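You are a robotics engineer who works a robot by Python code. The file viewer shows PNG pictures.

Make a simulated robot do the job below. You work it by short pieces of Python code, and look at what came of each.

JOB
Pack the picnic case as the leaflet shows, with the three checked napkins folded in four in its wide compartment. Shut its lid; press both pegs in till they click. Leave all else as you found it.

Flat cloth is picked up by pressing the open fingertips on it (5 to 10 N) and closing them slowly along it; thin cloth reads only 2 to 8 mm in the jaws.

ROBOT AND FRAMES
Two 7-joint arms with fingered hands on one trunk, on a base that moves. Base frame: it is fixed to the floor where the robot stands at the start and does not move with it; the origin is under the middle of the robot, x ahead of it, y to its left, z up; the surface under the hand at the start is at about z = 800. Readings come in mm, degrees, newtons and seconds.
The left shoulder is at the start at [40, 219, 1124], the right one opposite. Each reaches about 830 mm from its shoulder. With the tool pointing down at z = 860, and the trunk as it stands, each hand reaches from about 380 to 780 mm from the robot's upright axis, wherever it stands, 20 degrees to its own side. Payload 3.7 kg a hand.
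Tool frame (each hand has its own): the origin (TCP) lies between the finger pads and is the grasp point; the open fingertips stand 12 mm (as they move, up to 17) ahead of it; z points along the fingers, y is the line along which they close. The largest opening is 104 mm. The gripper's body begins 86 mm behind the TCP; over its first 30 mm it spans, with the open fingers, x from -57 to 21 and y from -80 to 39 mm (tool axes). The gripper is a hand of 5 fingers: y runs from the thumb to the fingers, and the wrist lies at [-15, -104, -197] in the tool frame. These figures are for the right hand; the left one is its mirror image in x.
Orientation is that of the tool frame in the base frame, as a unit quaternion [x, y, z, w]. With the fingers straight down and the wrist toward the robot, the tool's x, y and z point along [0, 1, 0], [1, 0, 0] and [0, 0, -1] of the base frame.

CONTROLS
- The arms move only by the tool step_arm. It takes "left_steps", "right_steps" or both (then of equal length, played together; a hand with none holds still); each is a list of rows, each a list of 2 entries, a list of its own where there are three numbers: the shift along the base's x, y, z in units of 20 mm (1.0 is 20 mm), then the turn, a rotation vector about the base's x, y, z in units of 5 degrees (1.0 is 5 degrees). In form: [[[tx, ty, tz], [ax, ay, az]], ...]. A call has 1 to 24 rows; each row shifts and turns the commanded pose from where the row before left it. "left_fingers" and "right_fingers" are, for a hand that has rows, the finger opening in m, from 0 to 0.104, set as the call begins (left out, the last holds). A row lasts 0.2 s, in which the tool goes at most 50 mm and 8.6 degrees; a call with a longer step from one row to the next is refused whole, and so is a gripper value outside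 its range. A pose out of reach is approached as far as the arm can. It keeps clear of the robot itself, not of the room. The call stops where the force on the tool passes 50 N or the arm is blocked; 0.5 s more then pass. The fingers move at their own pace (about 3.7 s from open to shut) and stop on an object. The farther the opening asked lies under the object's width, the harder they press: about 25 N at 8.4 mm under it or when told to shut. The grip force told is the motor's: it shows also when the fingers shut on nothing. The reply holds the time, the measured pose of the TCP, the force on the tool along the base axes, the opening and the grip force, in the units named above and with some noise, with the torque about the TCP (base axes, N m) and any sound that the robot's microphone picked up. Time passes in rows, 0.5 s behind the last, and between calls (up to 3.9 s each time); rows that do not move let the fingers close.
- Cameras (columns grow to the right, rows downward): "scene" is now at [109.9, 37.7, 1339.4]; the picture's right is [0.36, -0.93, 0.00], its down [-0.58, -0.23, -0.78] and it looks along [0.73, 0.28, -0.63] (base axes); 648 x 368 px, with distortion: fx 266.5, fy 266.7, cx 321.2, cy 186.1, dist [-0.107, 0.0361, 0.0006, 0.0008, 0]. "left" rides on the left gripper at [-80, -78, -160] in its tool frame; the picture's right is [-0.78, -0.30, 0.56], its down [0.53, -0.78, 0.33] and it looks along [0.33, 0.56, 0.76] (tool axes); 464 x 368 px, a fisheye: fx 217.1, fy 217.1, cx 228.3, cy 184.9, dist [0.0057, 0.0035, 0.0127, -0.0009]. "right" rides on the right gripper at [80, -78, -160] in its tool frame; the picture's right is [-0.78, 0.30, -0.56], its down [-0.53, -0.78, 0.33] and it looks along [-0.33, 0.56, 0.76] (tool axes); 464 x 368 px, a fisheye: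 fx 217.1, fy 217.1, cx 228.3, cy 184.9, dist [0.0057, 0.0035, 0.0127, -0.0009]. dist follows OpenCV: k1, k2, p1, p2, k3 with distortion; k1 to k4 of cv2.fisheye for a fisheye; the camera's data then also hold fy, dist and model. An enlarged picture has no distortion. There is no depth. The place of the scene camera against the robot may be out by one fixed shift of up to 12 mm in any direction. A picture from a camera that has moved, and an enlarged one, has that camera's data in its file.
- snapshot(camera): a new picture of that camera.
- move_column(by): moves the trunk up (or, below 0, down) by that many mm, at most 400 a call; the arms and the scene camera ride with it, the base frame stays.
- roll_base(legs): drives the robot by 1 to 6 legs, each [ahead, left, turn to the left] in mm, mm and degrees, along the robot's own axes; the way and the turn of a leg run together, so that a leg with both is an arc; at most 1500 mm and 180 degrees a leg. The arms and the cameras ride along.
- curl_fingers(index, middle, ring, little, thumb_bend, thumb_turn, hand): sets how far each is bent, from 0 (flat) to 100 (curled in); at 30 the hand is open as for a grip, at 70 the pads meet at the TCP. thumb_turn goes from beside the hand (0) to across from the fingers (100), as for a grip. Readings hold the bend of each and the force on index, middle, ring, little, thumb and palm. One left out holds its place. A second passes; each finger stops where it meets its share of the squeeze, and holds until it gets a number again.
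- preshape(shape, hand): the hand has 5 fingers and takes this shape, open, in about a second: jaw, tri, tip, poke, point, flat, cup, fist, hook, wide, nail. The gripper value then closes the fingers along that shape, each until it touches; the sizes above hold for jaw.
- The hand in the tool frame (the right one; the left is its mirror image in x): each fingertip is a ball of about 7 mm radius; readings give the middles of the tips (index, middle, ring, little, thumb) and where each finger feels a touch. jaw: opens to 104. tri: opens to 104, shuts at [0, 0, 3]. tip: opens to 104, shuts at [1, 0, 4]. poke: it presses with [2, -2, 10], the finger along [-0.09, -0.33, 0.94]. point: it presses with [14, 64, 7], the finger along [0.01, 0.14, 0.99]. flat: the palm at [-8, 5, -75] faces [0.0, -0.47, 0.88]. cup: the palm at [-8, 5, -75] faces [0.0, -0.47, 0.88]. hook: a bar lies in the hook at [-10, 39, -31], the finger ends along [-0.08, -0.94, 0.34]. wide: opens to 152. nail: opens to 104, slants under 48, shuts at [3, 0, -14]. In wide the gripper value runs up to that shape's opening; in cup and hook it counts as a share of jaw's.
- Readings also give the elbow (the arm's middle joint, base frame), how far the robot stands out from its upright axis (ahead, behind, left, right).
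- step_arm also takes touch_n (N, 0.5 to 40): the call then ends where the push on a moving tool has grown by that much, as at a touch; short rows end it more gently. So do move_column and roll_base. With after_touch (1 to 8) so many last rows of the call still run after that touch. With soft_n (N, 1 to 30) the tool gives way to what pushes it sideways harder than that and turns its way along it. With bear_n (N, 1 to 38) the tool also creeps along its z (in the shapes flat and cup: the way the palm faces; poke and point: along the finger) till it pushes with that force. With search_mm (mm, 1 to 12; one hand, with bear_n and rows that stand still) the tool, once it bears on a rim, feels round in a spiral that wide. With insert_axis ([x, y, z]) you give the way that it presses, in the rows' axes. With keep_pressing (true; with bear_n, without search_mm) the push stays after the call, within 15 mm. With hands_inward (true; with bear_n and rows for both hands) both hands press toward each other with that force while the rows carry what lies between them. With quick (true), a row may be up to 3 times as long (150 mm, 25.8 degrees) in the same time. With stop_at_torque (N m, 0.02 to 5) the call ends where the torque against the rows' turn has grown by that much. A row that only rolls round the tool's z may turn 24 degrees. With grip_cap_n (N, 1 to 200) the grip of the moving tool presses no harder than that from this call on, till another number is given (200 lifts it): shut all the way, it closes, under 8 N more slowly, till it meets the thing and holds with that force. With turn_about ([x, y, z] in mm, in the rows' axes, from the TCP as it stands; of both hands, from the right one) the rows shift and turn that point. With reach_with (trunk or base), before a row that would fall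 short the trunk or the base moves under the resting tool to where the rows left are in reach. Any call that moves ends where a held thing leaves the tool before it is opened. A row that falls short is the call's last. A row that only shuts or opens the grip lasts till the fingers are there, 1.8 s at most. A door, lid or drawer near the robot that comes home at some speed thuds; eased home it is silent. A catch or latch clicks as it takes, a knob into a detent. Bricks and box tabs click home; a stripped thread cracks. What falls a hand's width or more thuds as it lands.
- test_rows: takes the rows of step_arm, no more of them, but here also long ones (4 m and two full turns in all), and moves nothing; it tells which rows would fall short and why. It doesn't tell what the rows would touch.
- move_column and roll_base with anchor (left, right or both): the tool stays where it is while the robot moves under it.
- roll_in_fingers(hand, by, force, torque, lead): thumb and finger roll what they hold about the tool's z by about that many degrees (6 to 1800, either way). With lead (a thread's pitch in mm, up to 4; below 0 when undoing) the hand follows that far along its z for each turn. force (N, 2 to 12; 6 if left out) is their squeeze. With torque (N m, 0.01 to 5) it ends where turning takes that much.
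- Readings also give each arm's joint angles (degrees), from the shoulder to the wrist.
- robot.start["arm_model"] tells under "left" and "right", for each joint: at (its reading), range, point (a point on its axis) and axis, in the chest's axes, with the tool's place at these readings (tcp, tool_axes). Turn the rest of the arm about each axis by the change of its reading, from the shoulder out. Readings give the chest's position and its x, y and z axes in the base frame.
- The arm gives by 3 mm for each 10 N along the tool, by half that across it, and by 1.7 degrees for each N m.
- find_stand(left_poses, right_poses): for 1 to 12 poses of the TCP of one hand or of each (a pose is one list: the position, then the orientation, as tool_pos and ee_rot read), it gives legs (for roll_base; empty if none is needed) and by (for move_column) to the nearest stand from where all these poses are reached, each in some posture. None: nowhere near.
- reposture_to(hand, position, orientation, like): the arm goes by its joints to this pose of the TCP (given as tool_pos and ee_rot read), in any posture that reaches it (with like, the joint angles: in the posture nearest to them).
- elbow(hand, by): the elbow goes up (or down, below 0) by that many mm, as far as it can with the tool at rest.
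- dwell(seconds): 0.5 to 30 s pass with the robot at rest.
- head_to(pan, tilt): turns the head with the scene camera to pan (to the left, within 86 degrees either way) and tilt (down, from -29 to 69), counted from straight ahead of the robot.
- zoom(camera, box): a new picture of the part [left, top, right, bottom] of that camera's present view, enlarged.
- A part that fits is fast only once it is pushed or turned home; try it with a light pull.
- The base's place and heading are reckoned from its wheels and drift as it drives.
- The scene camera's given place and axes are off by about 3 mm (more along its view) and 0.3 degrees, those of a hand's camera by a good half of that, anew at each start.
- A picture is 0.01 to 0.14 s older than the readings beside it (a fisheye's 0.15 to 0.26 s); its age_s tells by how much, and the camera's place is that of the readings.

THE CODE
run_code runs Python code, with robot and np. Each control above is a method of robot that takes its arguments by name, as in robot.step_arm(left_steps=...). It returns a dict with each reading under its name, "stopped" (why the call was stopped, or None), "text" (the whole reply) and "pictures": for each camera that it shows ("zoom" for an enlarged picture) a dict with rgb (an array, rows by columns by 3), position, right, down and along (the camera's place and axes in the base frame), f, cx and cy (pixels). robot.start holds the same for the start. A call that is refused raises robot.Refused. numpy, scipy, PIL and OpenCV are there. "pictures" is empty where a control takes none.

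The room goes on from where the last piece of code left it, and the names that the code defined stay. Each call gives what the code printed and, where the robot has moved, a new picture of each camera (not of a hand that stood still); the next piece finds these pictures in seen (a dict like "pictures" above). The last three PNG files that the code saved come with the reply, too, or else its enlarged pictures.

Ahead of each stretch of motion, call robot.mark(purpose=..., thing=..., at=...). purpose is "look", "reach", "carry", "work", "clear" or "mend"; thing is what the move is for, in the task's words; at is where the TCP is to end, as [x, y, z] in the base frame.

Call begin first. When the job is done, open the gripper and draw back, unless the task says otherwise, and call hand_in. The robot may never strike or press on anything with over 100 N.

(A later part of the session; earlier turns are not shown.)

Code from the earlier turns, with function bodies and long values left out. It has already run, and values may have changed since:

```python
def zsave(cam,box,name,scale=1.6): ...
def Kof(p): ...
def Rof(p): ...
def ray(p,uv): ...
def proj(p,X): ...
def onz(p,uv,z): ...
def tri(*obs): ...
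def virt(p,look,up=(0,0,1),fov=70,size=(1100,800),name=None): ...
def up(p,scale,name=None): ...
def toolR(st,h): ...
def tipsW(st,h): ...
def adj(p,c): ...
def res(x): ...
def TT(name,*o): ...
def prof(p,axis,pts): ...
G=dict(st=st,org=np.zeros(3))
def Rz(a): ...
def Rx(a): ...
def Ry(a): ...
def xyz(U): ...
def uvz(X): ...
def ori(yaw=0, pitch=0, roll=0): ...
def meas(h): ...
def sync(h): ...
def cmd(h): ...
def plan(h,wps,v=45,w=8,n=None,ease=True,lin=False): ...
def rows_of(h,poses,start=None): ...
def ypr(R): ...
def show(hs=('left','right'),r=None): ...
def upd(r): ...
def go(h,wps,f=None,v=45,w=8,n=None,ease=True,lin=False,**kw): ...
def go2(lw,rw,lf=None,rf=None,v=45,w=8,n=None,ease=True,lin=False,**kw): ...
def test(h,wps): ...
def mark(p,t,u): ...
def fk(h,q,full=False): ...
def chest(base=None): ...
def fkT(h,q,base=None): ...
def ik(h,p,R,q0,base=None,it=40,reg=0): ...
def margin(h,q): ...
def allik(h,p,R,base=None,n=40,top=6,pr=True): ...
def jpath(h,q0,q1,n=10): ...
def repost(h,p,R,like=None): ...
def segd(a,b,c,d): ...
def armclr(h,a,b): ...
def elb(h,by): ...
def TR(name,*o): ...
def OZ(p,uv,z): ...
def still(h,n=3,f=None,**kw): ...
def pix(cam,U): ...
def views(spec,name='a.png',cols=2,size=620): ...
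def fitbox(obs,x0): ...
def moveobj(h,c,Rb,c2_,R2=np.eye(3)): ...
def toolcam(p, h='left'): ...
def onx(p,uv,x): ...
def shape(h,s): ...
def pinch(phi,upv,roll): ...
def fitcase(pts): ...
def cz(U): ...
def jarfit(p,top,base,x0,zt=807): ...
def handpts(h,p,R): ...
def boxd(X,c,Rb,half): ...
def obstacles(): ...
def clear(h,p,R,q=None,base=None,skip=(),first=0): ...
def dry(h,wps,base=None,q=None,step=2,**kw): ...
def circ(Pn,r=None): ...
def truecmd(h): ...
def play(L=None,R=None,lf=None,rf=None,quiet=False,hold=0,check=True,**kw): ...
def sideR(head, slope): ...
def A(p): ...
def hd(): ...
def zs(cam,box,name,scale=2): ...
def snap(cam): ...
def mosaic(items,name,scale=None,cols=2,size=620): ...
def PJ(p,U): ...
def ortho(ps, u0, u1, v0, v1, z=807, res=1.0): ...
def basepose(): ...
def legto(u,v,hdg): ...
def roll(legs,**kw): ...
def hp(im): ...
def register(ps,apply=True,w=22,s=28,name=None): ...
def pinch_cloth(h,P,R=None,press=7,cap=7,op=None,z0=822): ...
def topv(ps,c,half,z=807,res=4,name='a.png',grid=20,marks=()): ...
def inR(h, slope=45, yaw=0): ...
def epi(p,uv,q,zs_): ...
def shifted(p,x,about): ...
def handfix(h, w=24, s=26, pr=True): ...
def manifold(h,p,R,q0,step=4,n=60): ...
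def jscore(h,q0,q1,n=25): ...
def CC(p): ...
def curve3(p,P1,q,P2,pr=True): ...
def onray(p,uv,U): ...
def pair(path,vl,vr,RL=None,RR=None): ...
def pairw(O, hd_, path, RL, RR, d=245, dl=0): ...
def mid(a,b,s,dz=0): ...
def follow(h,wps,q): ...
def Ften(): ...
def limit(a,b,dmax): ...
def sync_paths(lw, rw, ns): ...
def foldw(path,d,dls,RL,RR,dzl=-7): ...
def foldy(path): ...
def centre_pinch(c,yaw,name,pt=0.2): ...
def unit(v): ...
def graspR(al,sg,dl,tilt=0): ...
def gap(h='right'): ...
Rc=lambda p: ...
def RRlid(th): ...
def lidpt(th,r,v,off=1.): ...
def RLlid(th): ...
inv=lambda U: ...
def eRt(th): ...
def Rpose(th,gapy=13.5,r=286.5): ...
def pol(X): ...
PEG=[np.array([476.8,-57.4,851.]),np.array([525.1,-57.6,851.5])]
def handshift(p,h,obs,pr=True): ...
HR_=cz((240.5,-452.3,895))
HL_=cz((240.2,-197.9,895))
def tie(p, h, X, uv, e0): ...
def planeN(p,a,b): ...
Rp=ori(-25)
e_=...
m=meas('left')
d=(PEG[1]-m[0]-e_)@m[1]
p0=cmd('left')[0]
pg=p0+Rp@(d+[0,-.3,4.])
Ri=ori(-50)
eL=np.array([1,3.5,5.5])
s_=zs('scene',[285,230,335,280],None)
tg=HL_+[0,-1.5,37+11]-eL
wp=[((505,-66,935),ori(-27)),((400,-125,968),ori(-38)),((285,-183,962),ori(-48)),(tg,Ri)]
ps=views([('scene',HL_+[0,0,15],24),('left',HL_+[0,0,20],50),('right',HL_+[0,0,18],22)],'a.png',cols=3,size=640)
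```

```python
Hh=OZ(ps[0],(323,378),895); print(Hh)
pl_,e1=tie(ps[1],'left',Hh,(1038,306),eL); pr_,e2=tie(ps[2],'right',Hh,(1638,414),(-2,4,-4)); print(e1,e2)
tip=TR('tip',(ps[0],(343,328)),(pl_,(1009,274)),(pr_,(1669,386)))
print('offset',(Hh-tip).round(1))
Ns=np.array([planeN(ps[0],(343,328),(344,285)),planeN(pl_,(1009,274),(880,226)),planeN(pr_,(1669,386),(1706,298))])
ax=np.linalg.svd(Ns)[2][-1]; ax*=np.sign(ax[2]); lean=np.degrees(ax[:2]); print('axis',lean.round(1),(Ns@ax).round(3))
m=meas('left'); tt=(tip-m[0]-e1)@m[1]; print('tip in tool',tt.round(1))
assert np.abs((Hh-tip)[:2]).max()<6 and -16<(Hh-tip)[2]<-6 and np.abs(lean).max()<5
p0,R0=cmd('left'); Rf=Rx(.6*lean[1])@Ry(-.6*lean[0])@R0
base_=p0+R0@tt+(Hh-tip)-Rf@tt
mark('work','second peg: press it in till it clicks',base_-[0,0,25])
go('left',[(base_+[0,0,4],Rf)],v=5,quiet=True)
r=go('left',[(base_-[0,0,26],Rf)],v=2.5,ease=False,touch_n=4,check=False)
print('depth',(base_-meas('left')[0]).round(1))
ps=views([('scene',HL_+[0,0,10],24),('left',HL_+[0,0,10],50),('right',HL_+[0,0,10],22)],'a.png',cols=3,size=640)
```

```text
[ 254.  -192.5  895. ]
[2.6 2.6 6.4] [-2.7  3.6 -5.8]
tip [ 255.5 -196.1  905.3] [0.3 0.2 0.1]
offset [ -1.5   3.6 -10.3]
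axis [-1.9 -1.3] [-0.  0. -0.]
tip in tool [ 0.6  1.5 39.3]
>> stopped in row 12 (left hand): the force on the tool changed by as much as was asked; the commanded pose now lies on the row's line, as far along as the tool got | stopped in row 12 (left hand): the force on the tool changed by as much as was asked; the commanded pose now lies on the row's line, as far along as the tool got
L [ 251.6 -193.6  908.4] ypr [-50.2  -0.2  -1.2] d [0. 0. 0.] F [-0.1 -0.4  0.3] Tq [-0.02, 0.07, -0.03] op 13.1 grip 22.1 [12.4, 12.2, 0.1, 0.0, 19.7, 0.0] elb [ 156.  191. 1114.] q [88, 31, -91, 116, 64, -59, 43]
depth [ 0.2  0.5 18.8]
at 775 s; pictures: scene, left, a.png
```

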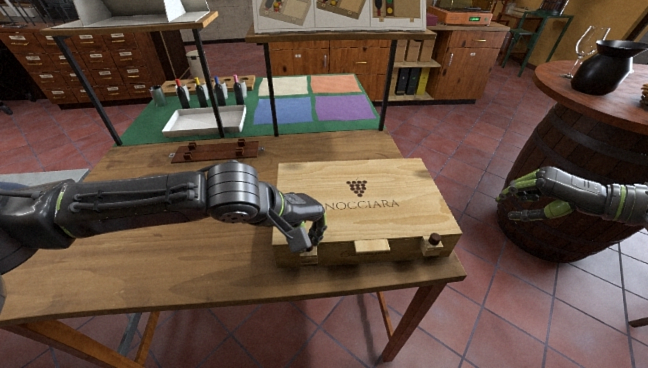

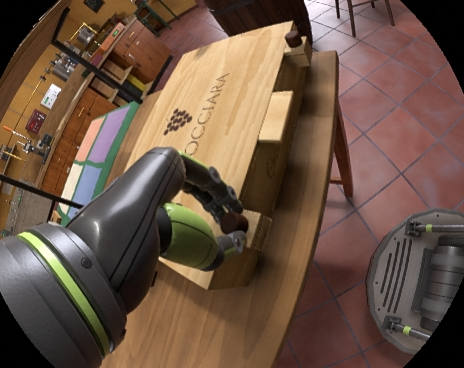

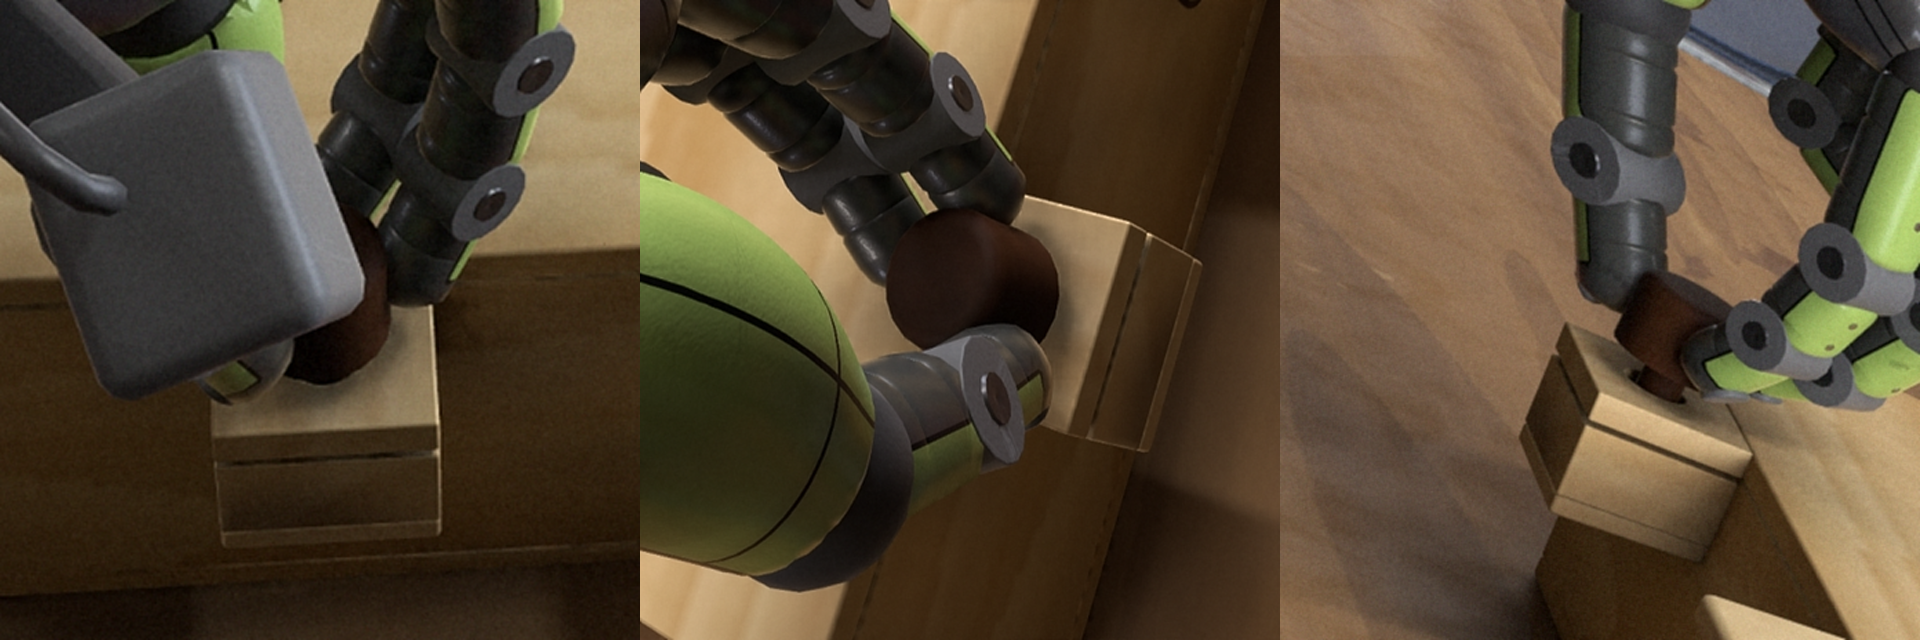

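```python
r=still('left',8,bear_n=20)
print('depth',(base_-meas('left')[0]).round(1))
ps=views([('scene',HL_+[0,0,10],24),('left',HL_+[0,0,10],50),('right',HL_+[0,0,10],22)],'a.png',cols=3,size=640)
```

```text
>> None | heard: snap
L [ 251.8 -194.5  901.6] ypr [-50.1   0.5  -1.1] d [0. 0. 0.] F [-0.5  2.5 19.8] Tq [0.03, 0.05, 0.0] op 13.5 grip 21.7 [13.6, 15.9, 0.0, 0.0, 25.4, 0.1] elb [ 156.  191. 1108.] q [86, 31, -92, 116, 62, -58, 43]
depth [ 0.   1.3 25.6]
at 777 s; pictures: scene, left, a.png
```

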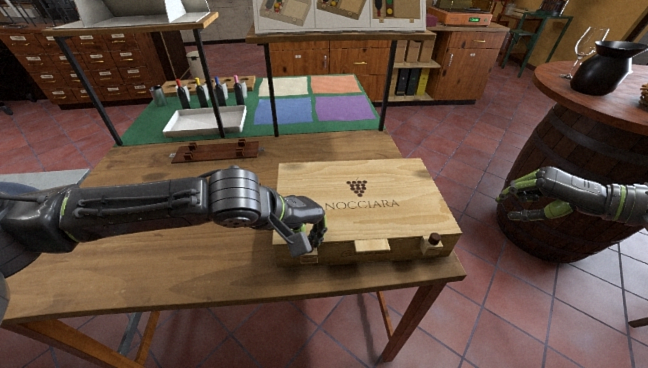

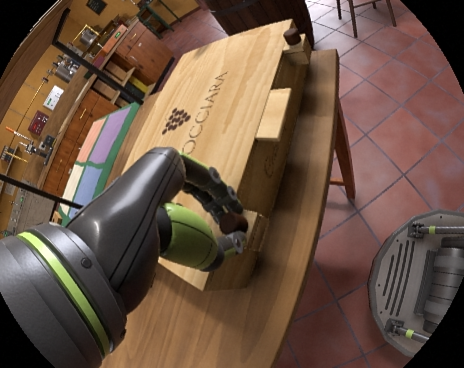

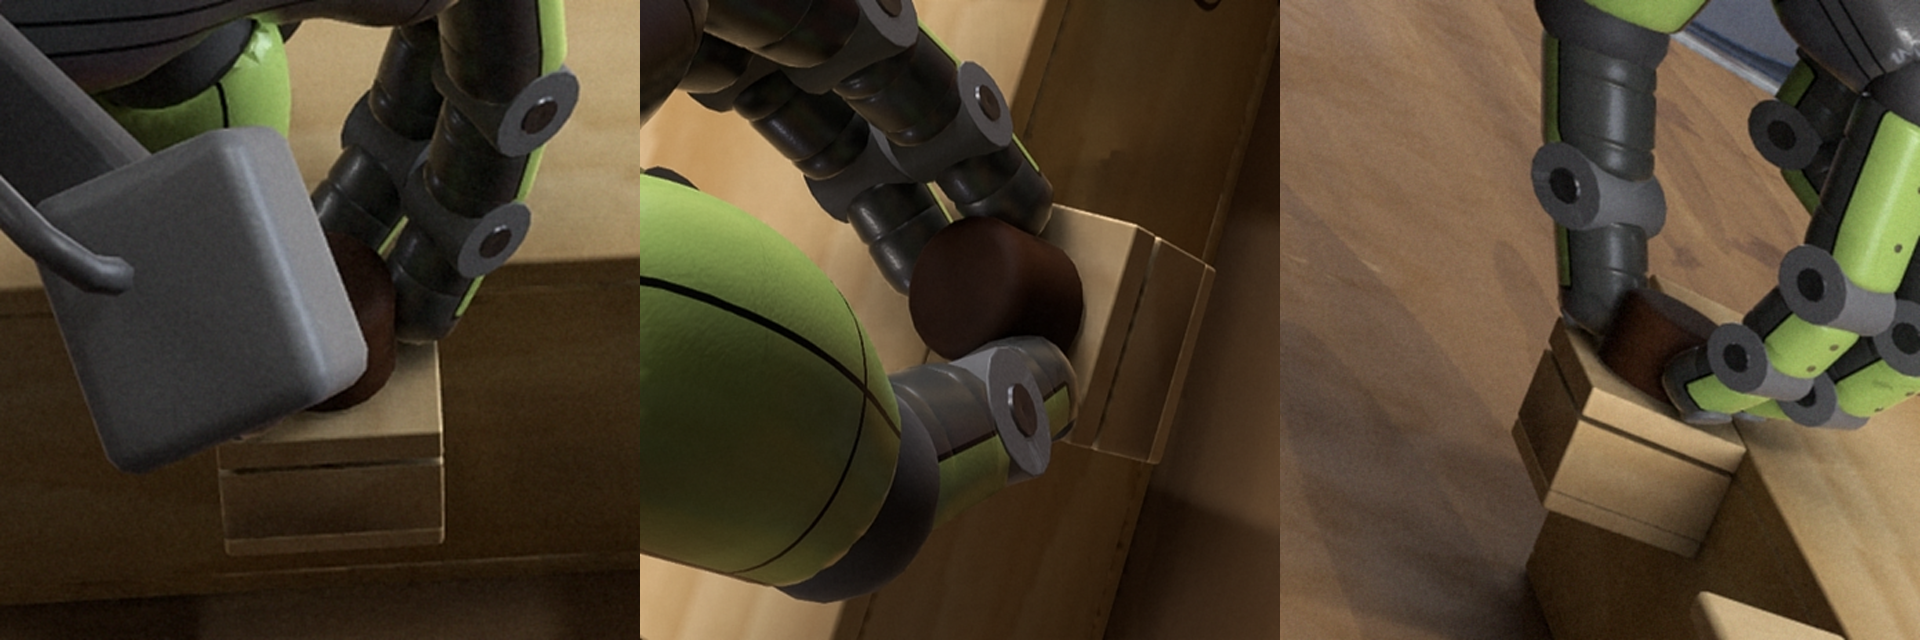

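```python
mark('work','second peg: check it with a light pull',cmd('left')[0])
z0=meas('left')[0][2]
go('left',[(cmd('left')[0]+[0,0,12.5],cmd('left')[1])],n=7,ease=False,hold=3,check=False)
print(meas('left')[0][2]-z0)
```

```text
L [ 251.4 -193.6  902.5] ypr [-49.9  -0.3  -1.2] d [ -0.4   0.9 -11.6] F [ 0.4  0.  -1.7] Tq [-0.01, 0.04, -0.02] op 13.0 grip 21.8 [12.9, 12.9, 0.1, 0.0, 19.5, 0.1] elb [ 156.  190. 1109.] q [86, 31, -91, 116, 63, -59, 43]
0.8999999999999773
at 779 s; pictures: scene
```

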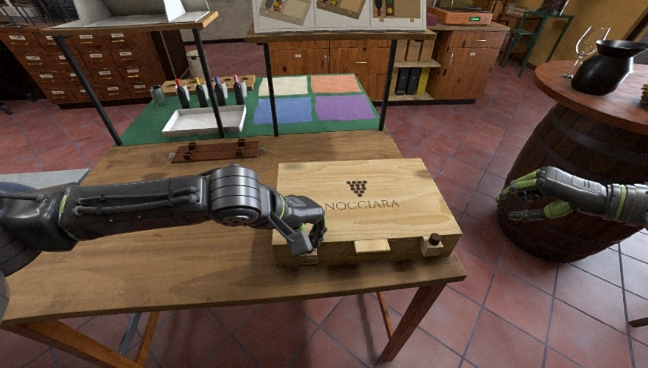

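```python
go('left',[(cmd('left')[0]+[0,0,1.3],cmd('left')[1])],n=1,ease=False,hold=2,check=False)
print(meas('left')[0][2]-z0)
assert meas('left')[0][2]-z0<2.5
mark('clear','second peg: let go, hands clear',(300,20,1010))
go('left',[(cmd('left')[0]-[0,0,2.5],cmd('left')[1])],n=1,ease=False,check=False,quiet=True)
still('left',4,f=40,quiet=True); sync('left')
p0,R0=cmd('left')
go('left',[(p0+[0,2,38],R0),((270,-110,990),ori(-40,8,-8)),((310,30,1010),ori(-20,15,-20))],v=26,hold=3)
ps=views([('scene',HL_+[0,0,5],24),('scene',HR_+[0,0,5],24),('right',HL_+[0,0,5],18),('right',HR_+[0,0,5],30)],'a.png',cols=2,size=700)
zs('scene',[120,90,500,330],'b.png',2)
```

```text
L [ 251.3 -193.5  902.8] ypr [-50.1  -0.3  -1.2] d [ -0.5   0.9 -12.6] F [-0.1 -0.7 -4.5] Tq [0.01, 0.03, -0.02] op 12.8 grip 23.0 [12.1, 11.8, 0.1, 0.0, 18.8, 0.0] elb [ 157.  191. 1110.] q [86, 31, -91, 116, 63, -59, 43]
1.1999999999999318
L [ 309.9   30.8 1011.5] ypr [-20.2  15.3 -20.3] d [-0.1  0.8  1.5] F [0.6 0.2 0.2] Tq [0.01, 0.08, -0.07] op 40.0 grip 0.0 [0.0, 0.0, 0.0, 0.0, 0.0, 0.0] elb [ -25.  347. 1122.] q [83, 75, -76, 121, 79, -43, 41]
at 786 s; pictures: scene, left, a.png, b.png
```

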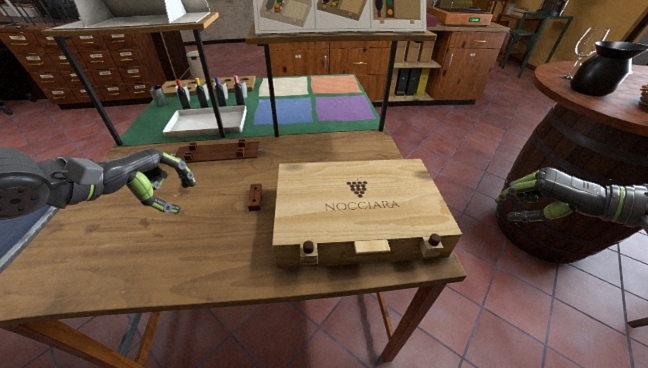

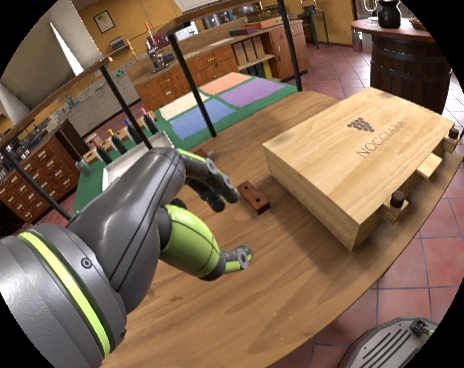

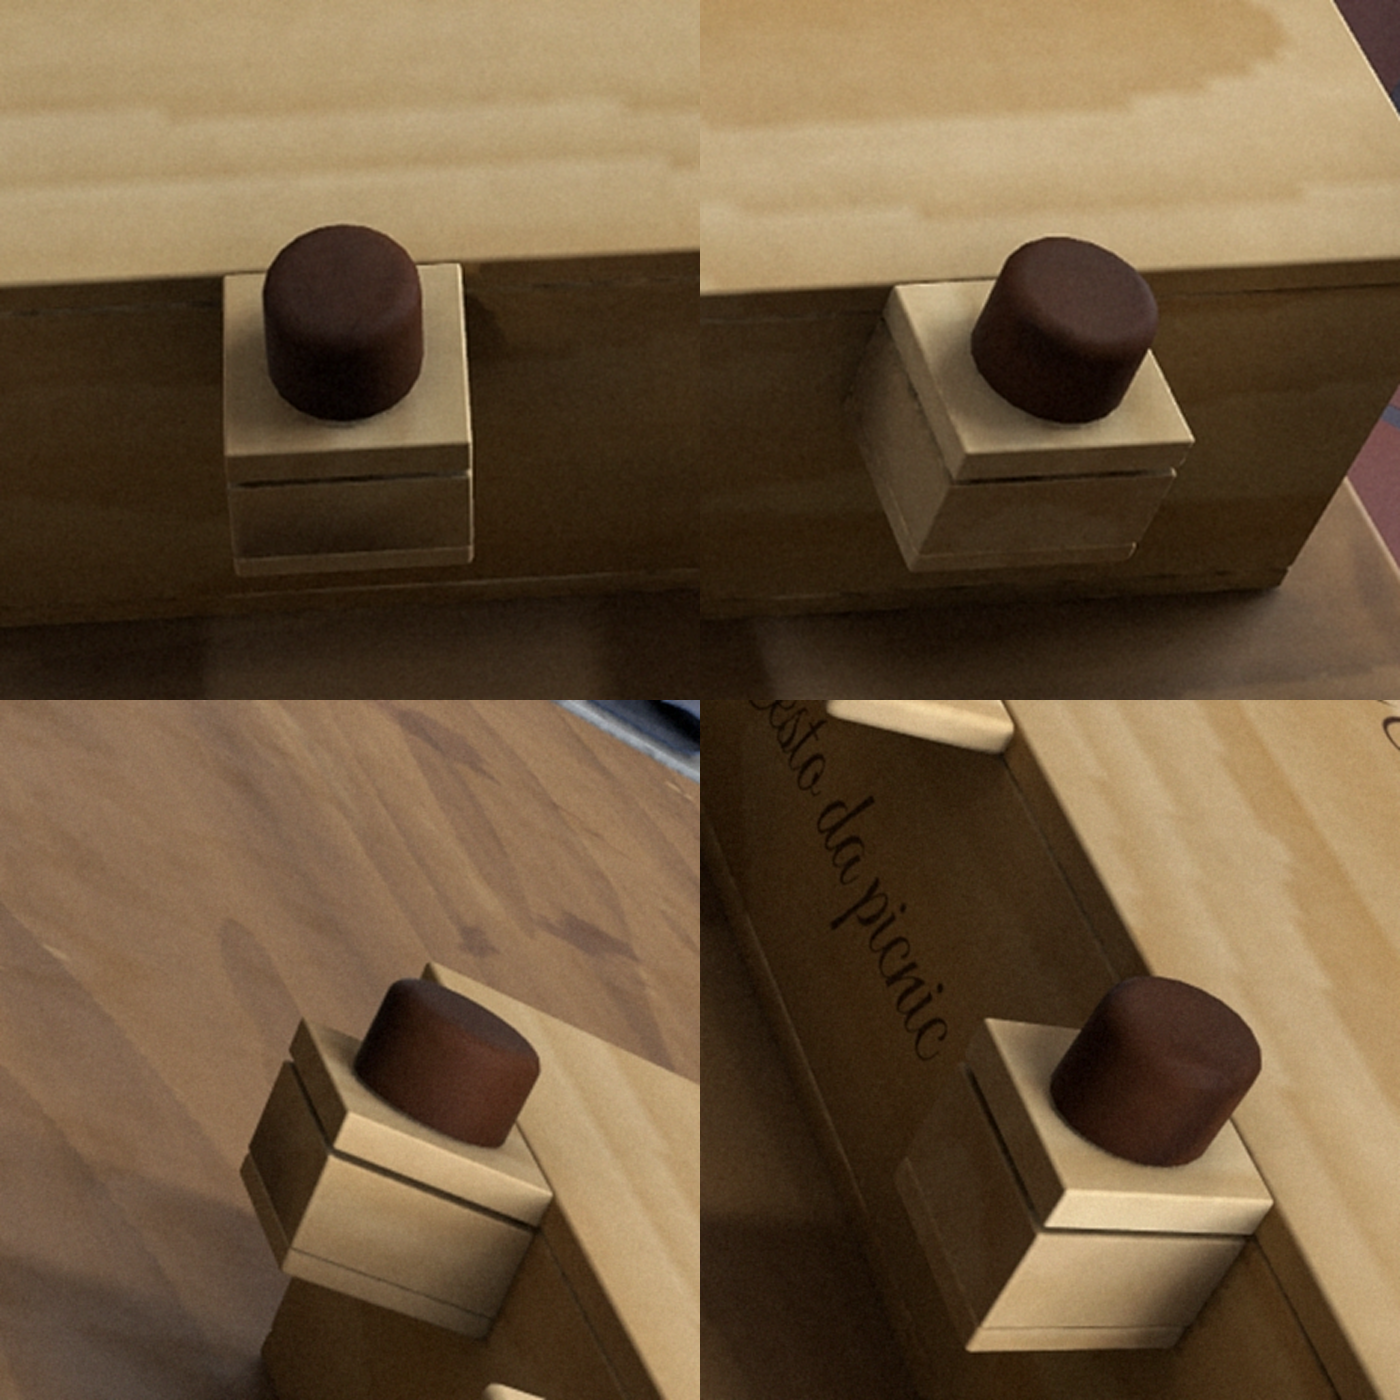

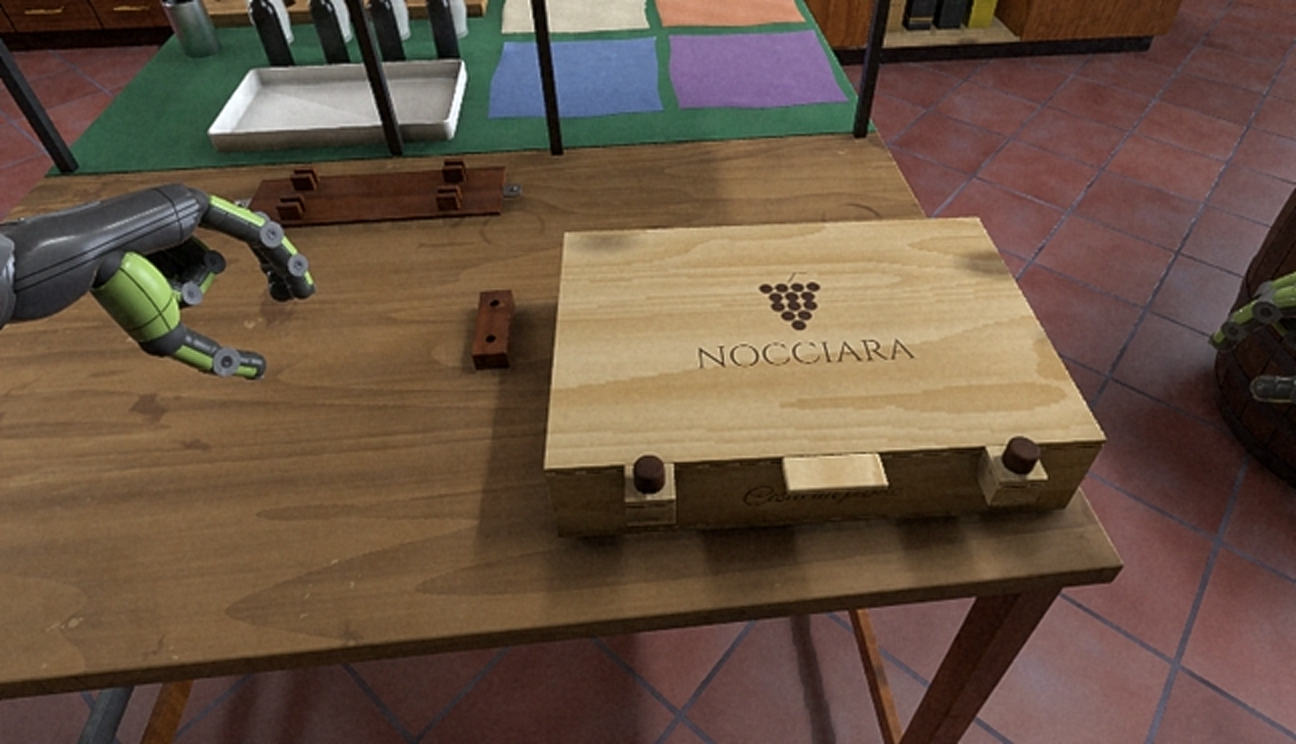

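```python
mark('clear','picnic case: hands clear',(225,-625,1050))
go('right',[((225,-625,1050),ori(40,35,0))],f=60,v=18,hold=2)
show()
zs('scene',[0,0,648,368],'a.png',2)
```

```text
R [ 224.6 -625.9 1050.2] ypr [40.  35.5  0.1] d [-0.4 -0.9  0.2] F [-1.4 -0.7  0.2] Tq [-0.01, -0.1, -0.05] op 61.0 grip 0.0 [0.0, 0.1, 0.1, 0.1, 0.1, 0.1] elb [-189. -697. 1062.] q [-46, 71, 64, 98, -45, 61, 124]
L [ 309.7   30.4 1011.5] ypr [-20.4  15.4 -20.3] d [-0.3  0.4  1.5] F [0.4 0.  0.1] Tq [0.01, 0.06, -0.05] op 40.0 grip 0.0 [0.1, 0.0, 0.0, 0.0, 0.0, 0.0] elb [ -25.  347. 1122.] q [83, 75, -76, 121, 79, -43, 41]
R [ 224.6 -625.9 1050.2] ypr [40.  35.5  0.1] d [-0.4 -0.9  0.2] F [-1.4 -0.7  0.2] Tq [-0.01, -0.1, -0.05] op 61.0 grip 0.0 [0.0, 0.1, 0.1, 0.1, 0.1, 0.1] elb [-189. -697. 1062.] q [-46, 71, 64, 98, -45, 61, 124]
at 788 s; pictures: scene, right, a.png
```

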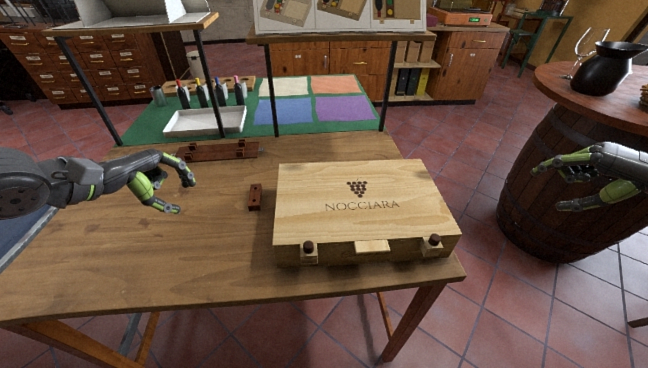

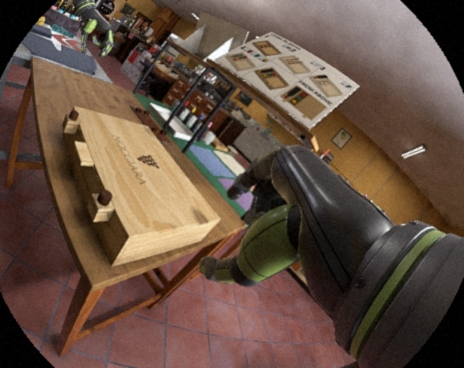

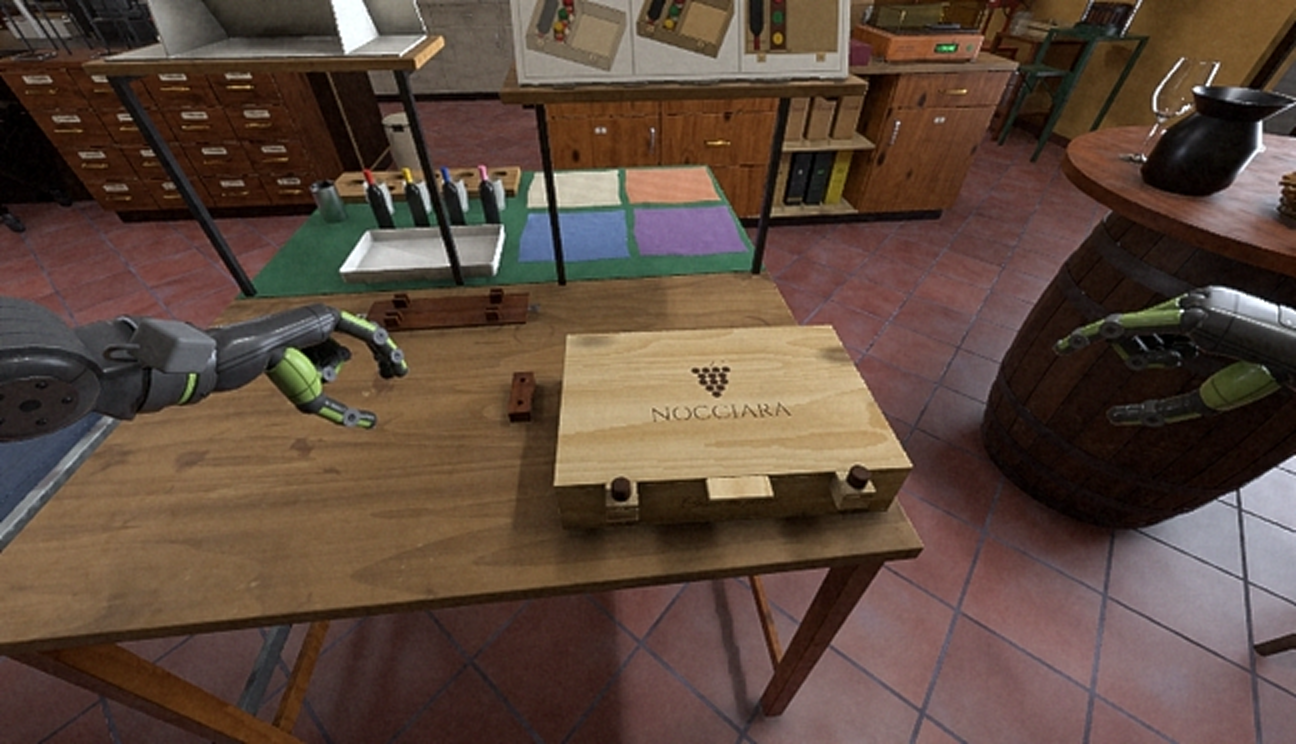

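Request:
hand_in()

```text
Handed in.
```

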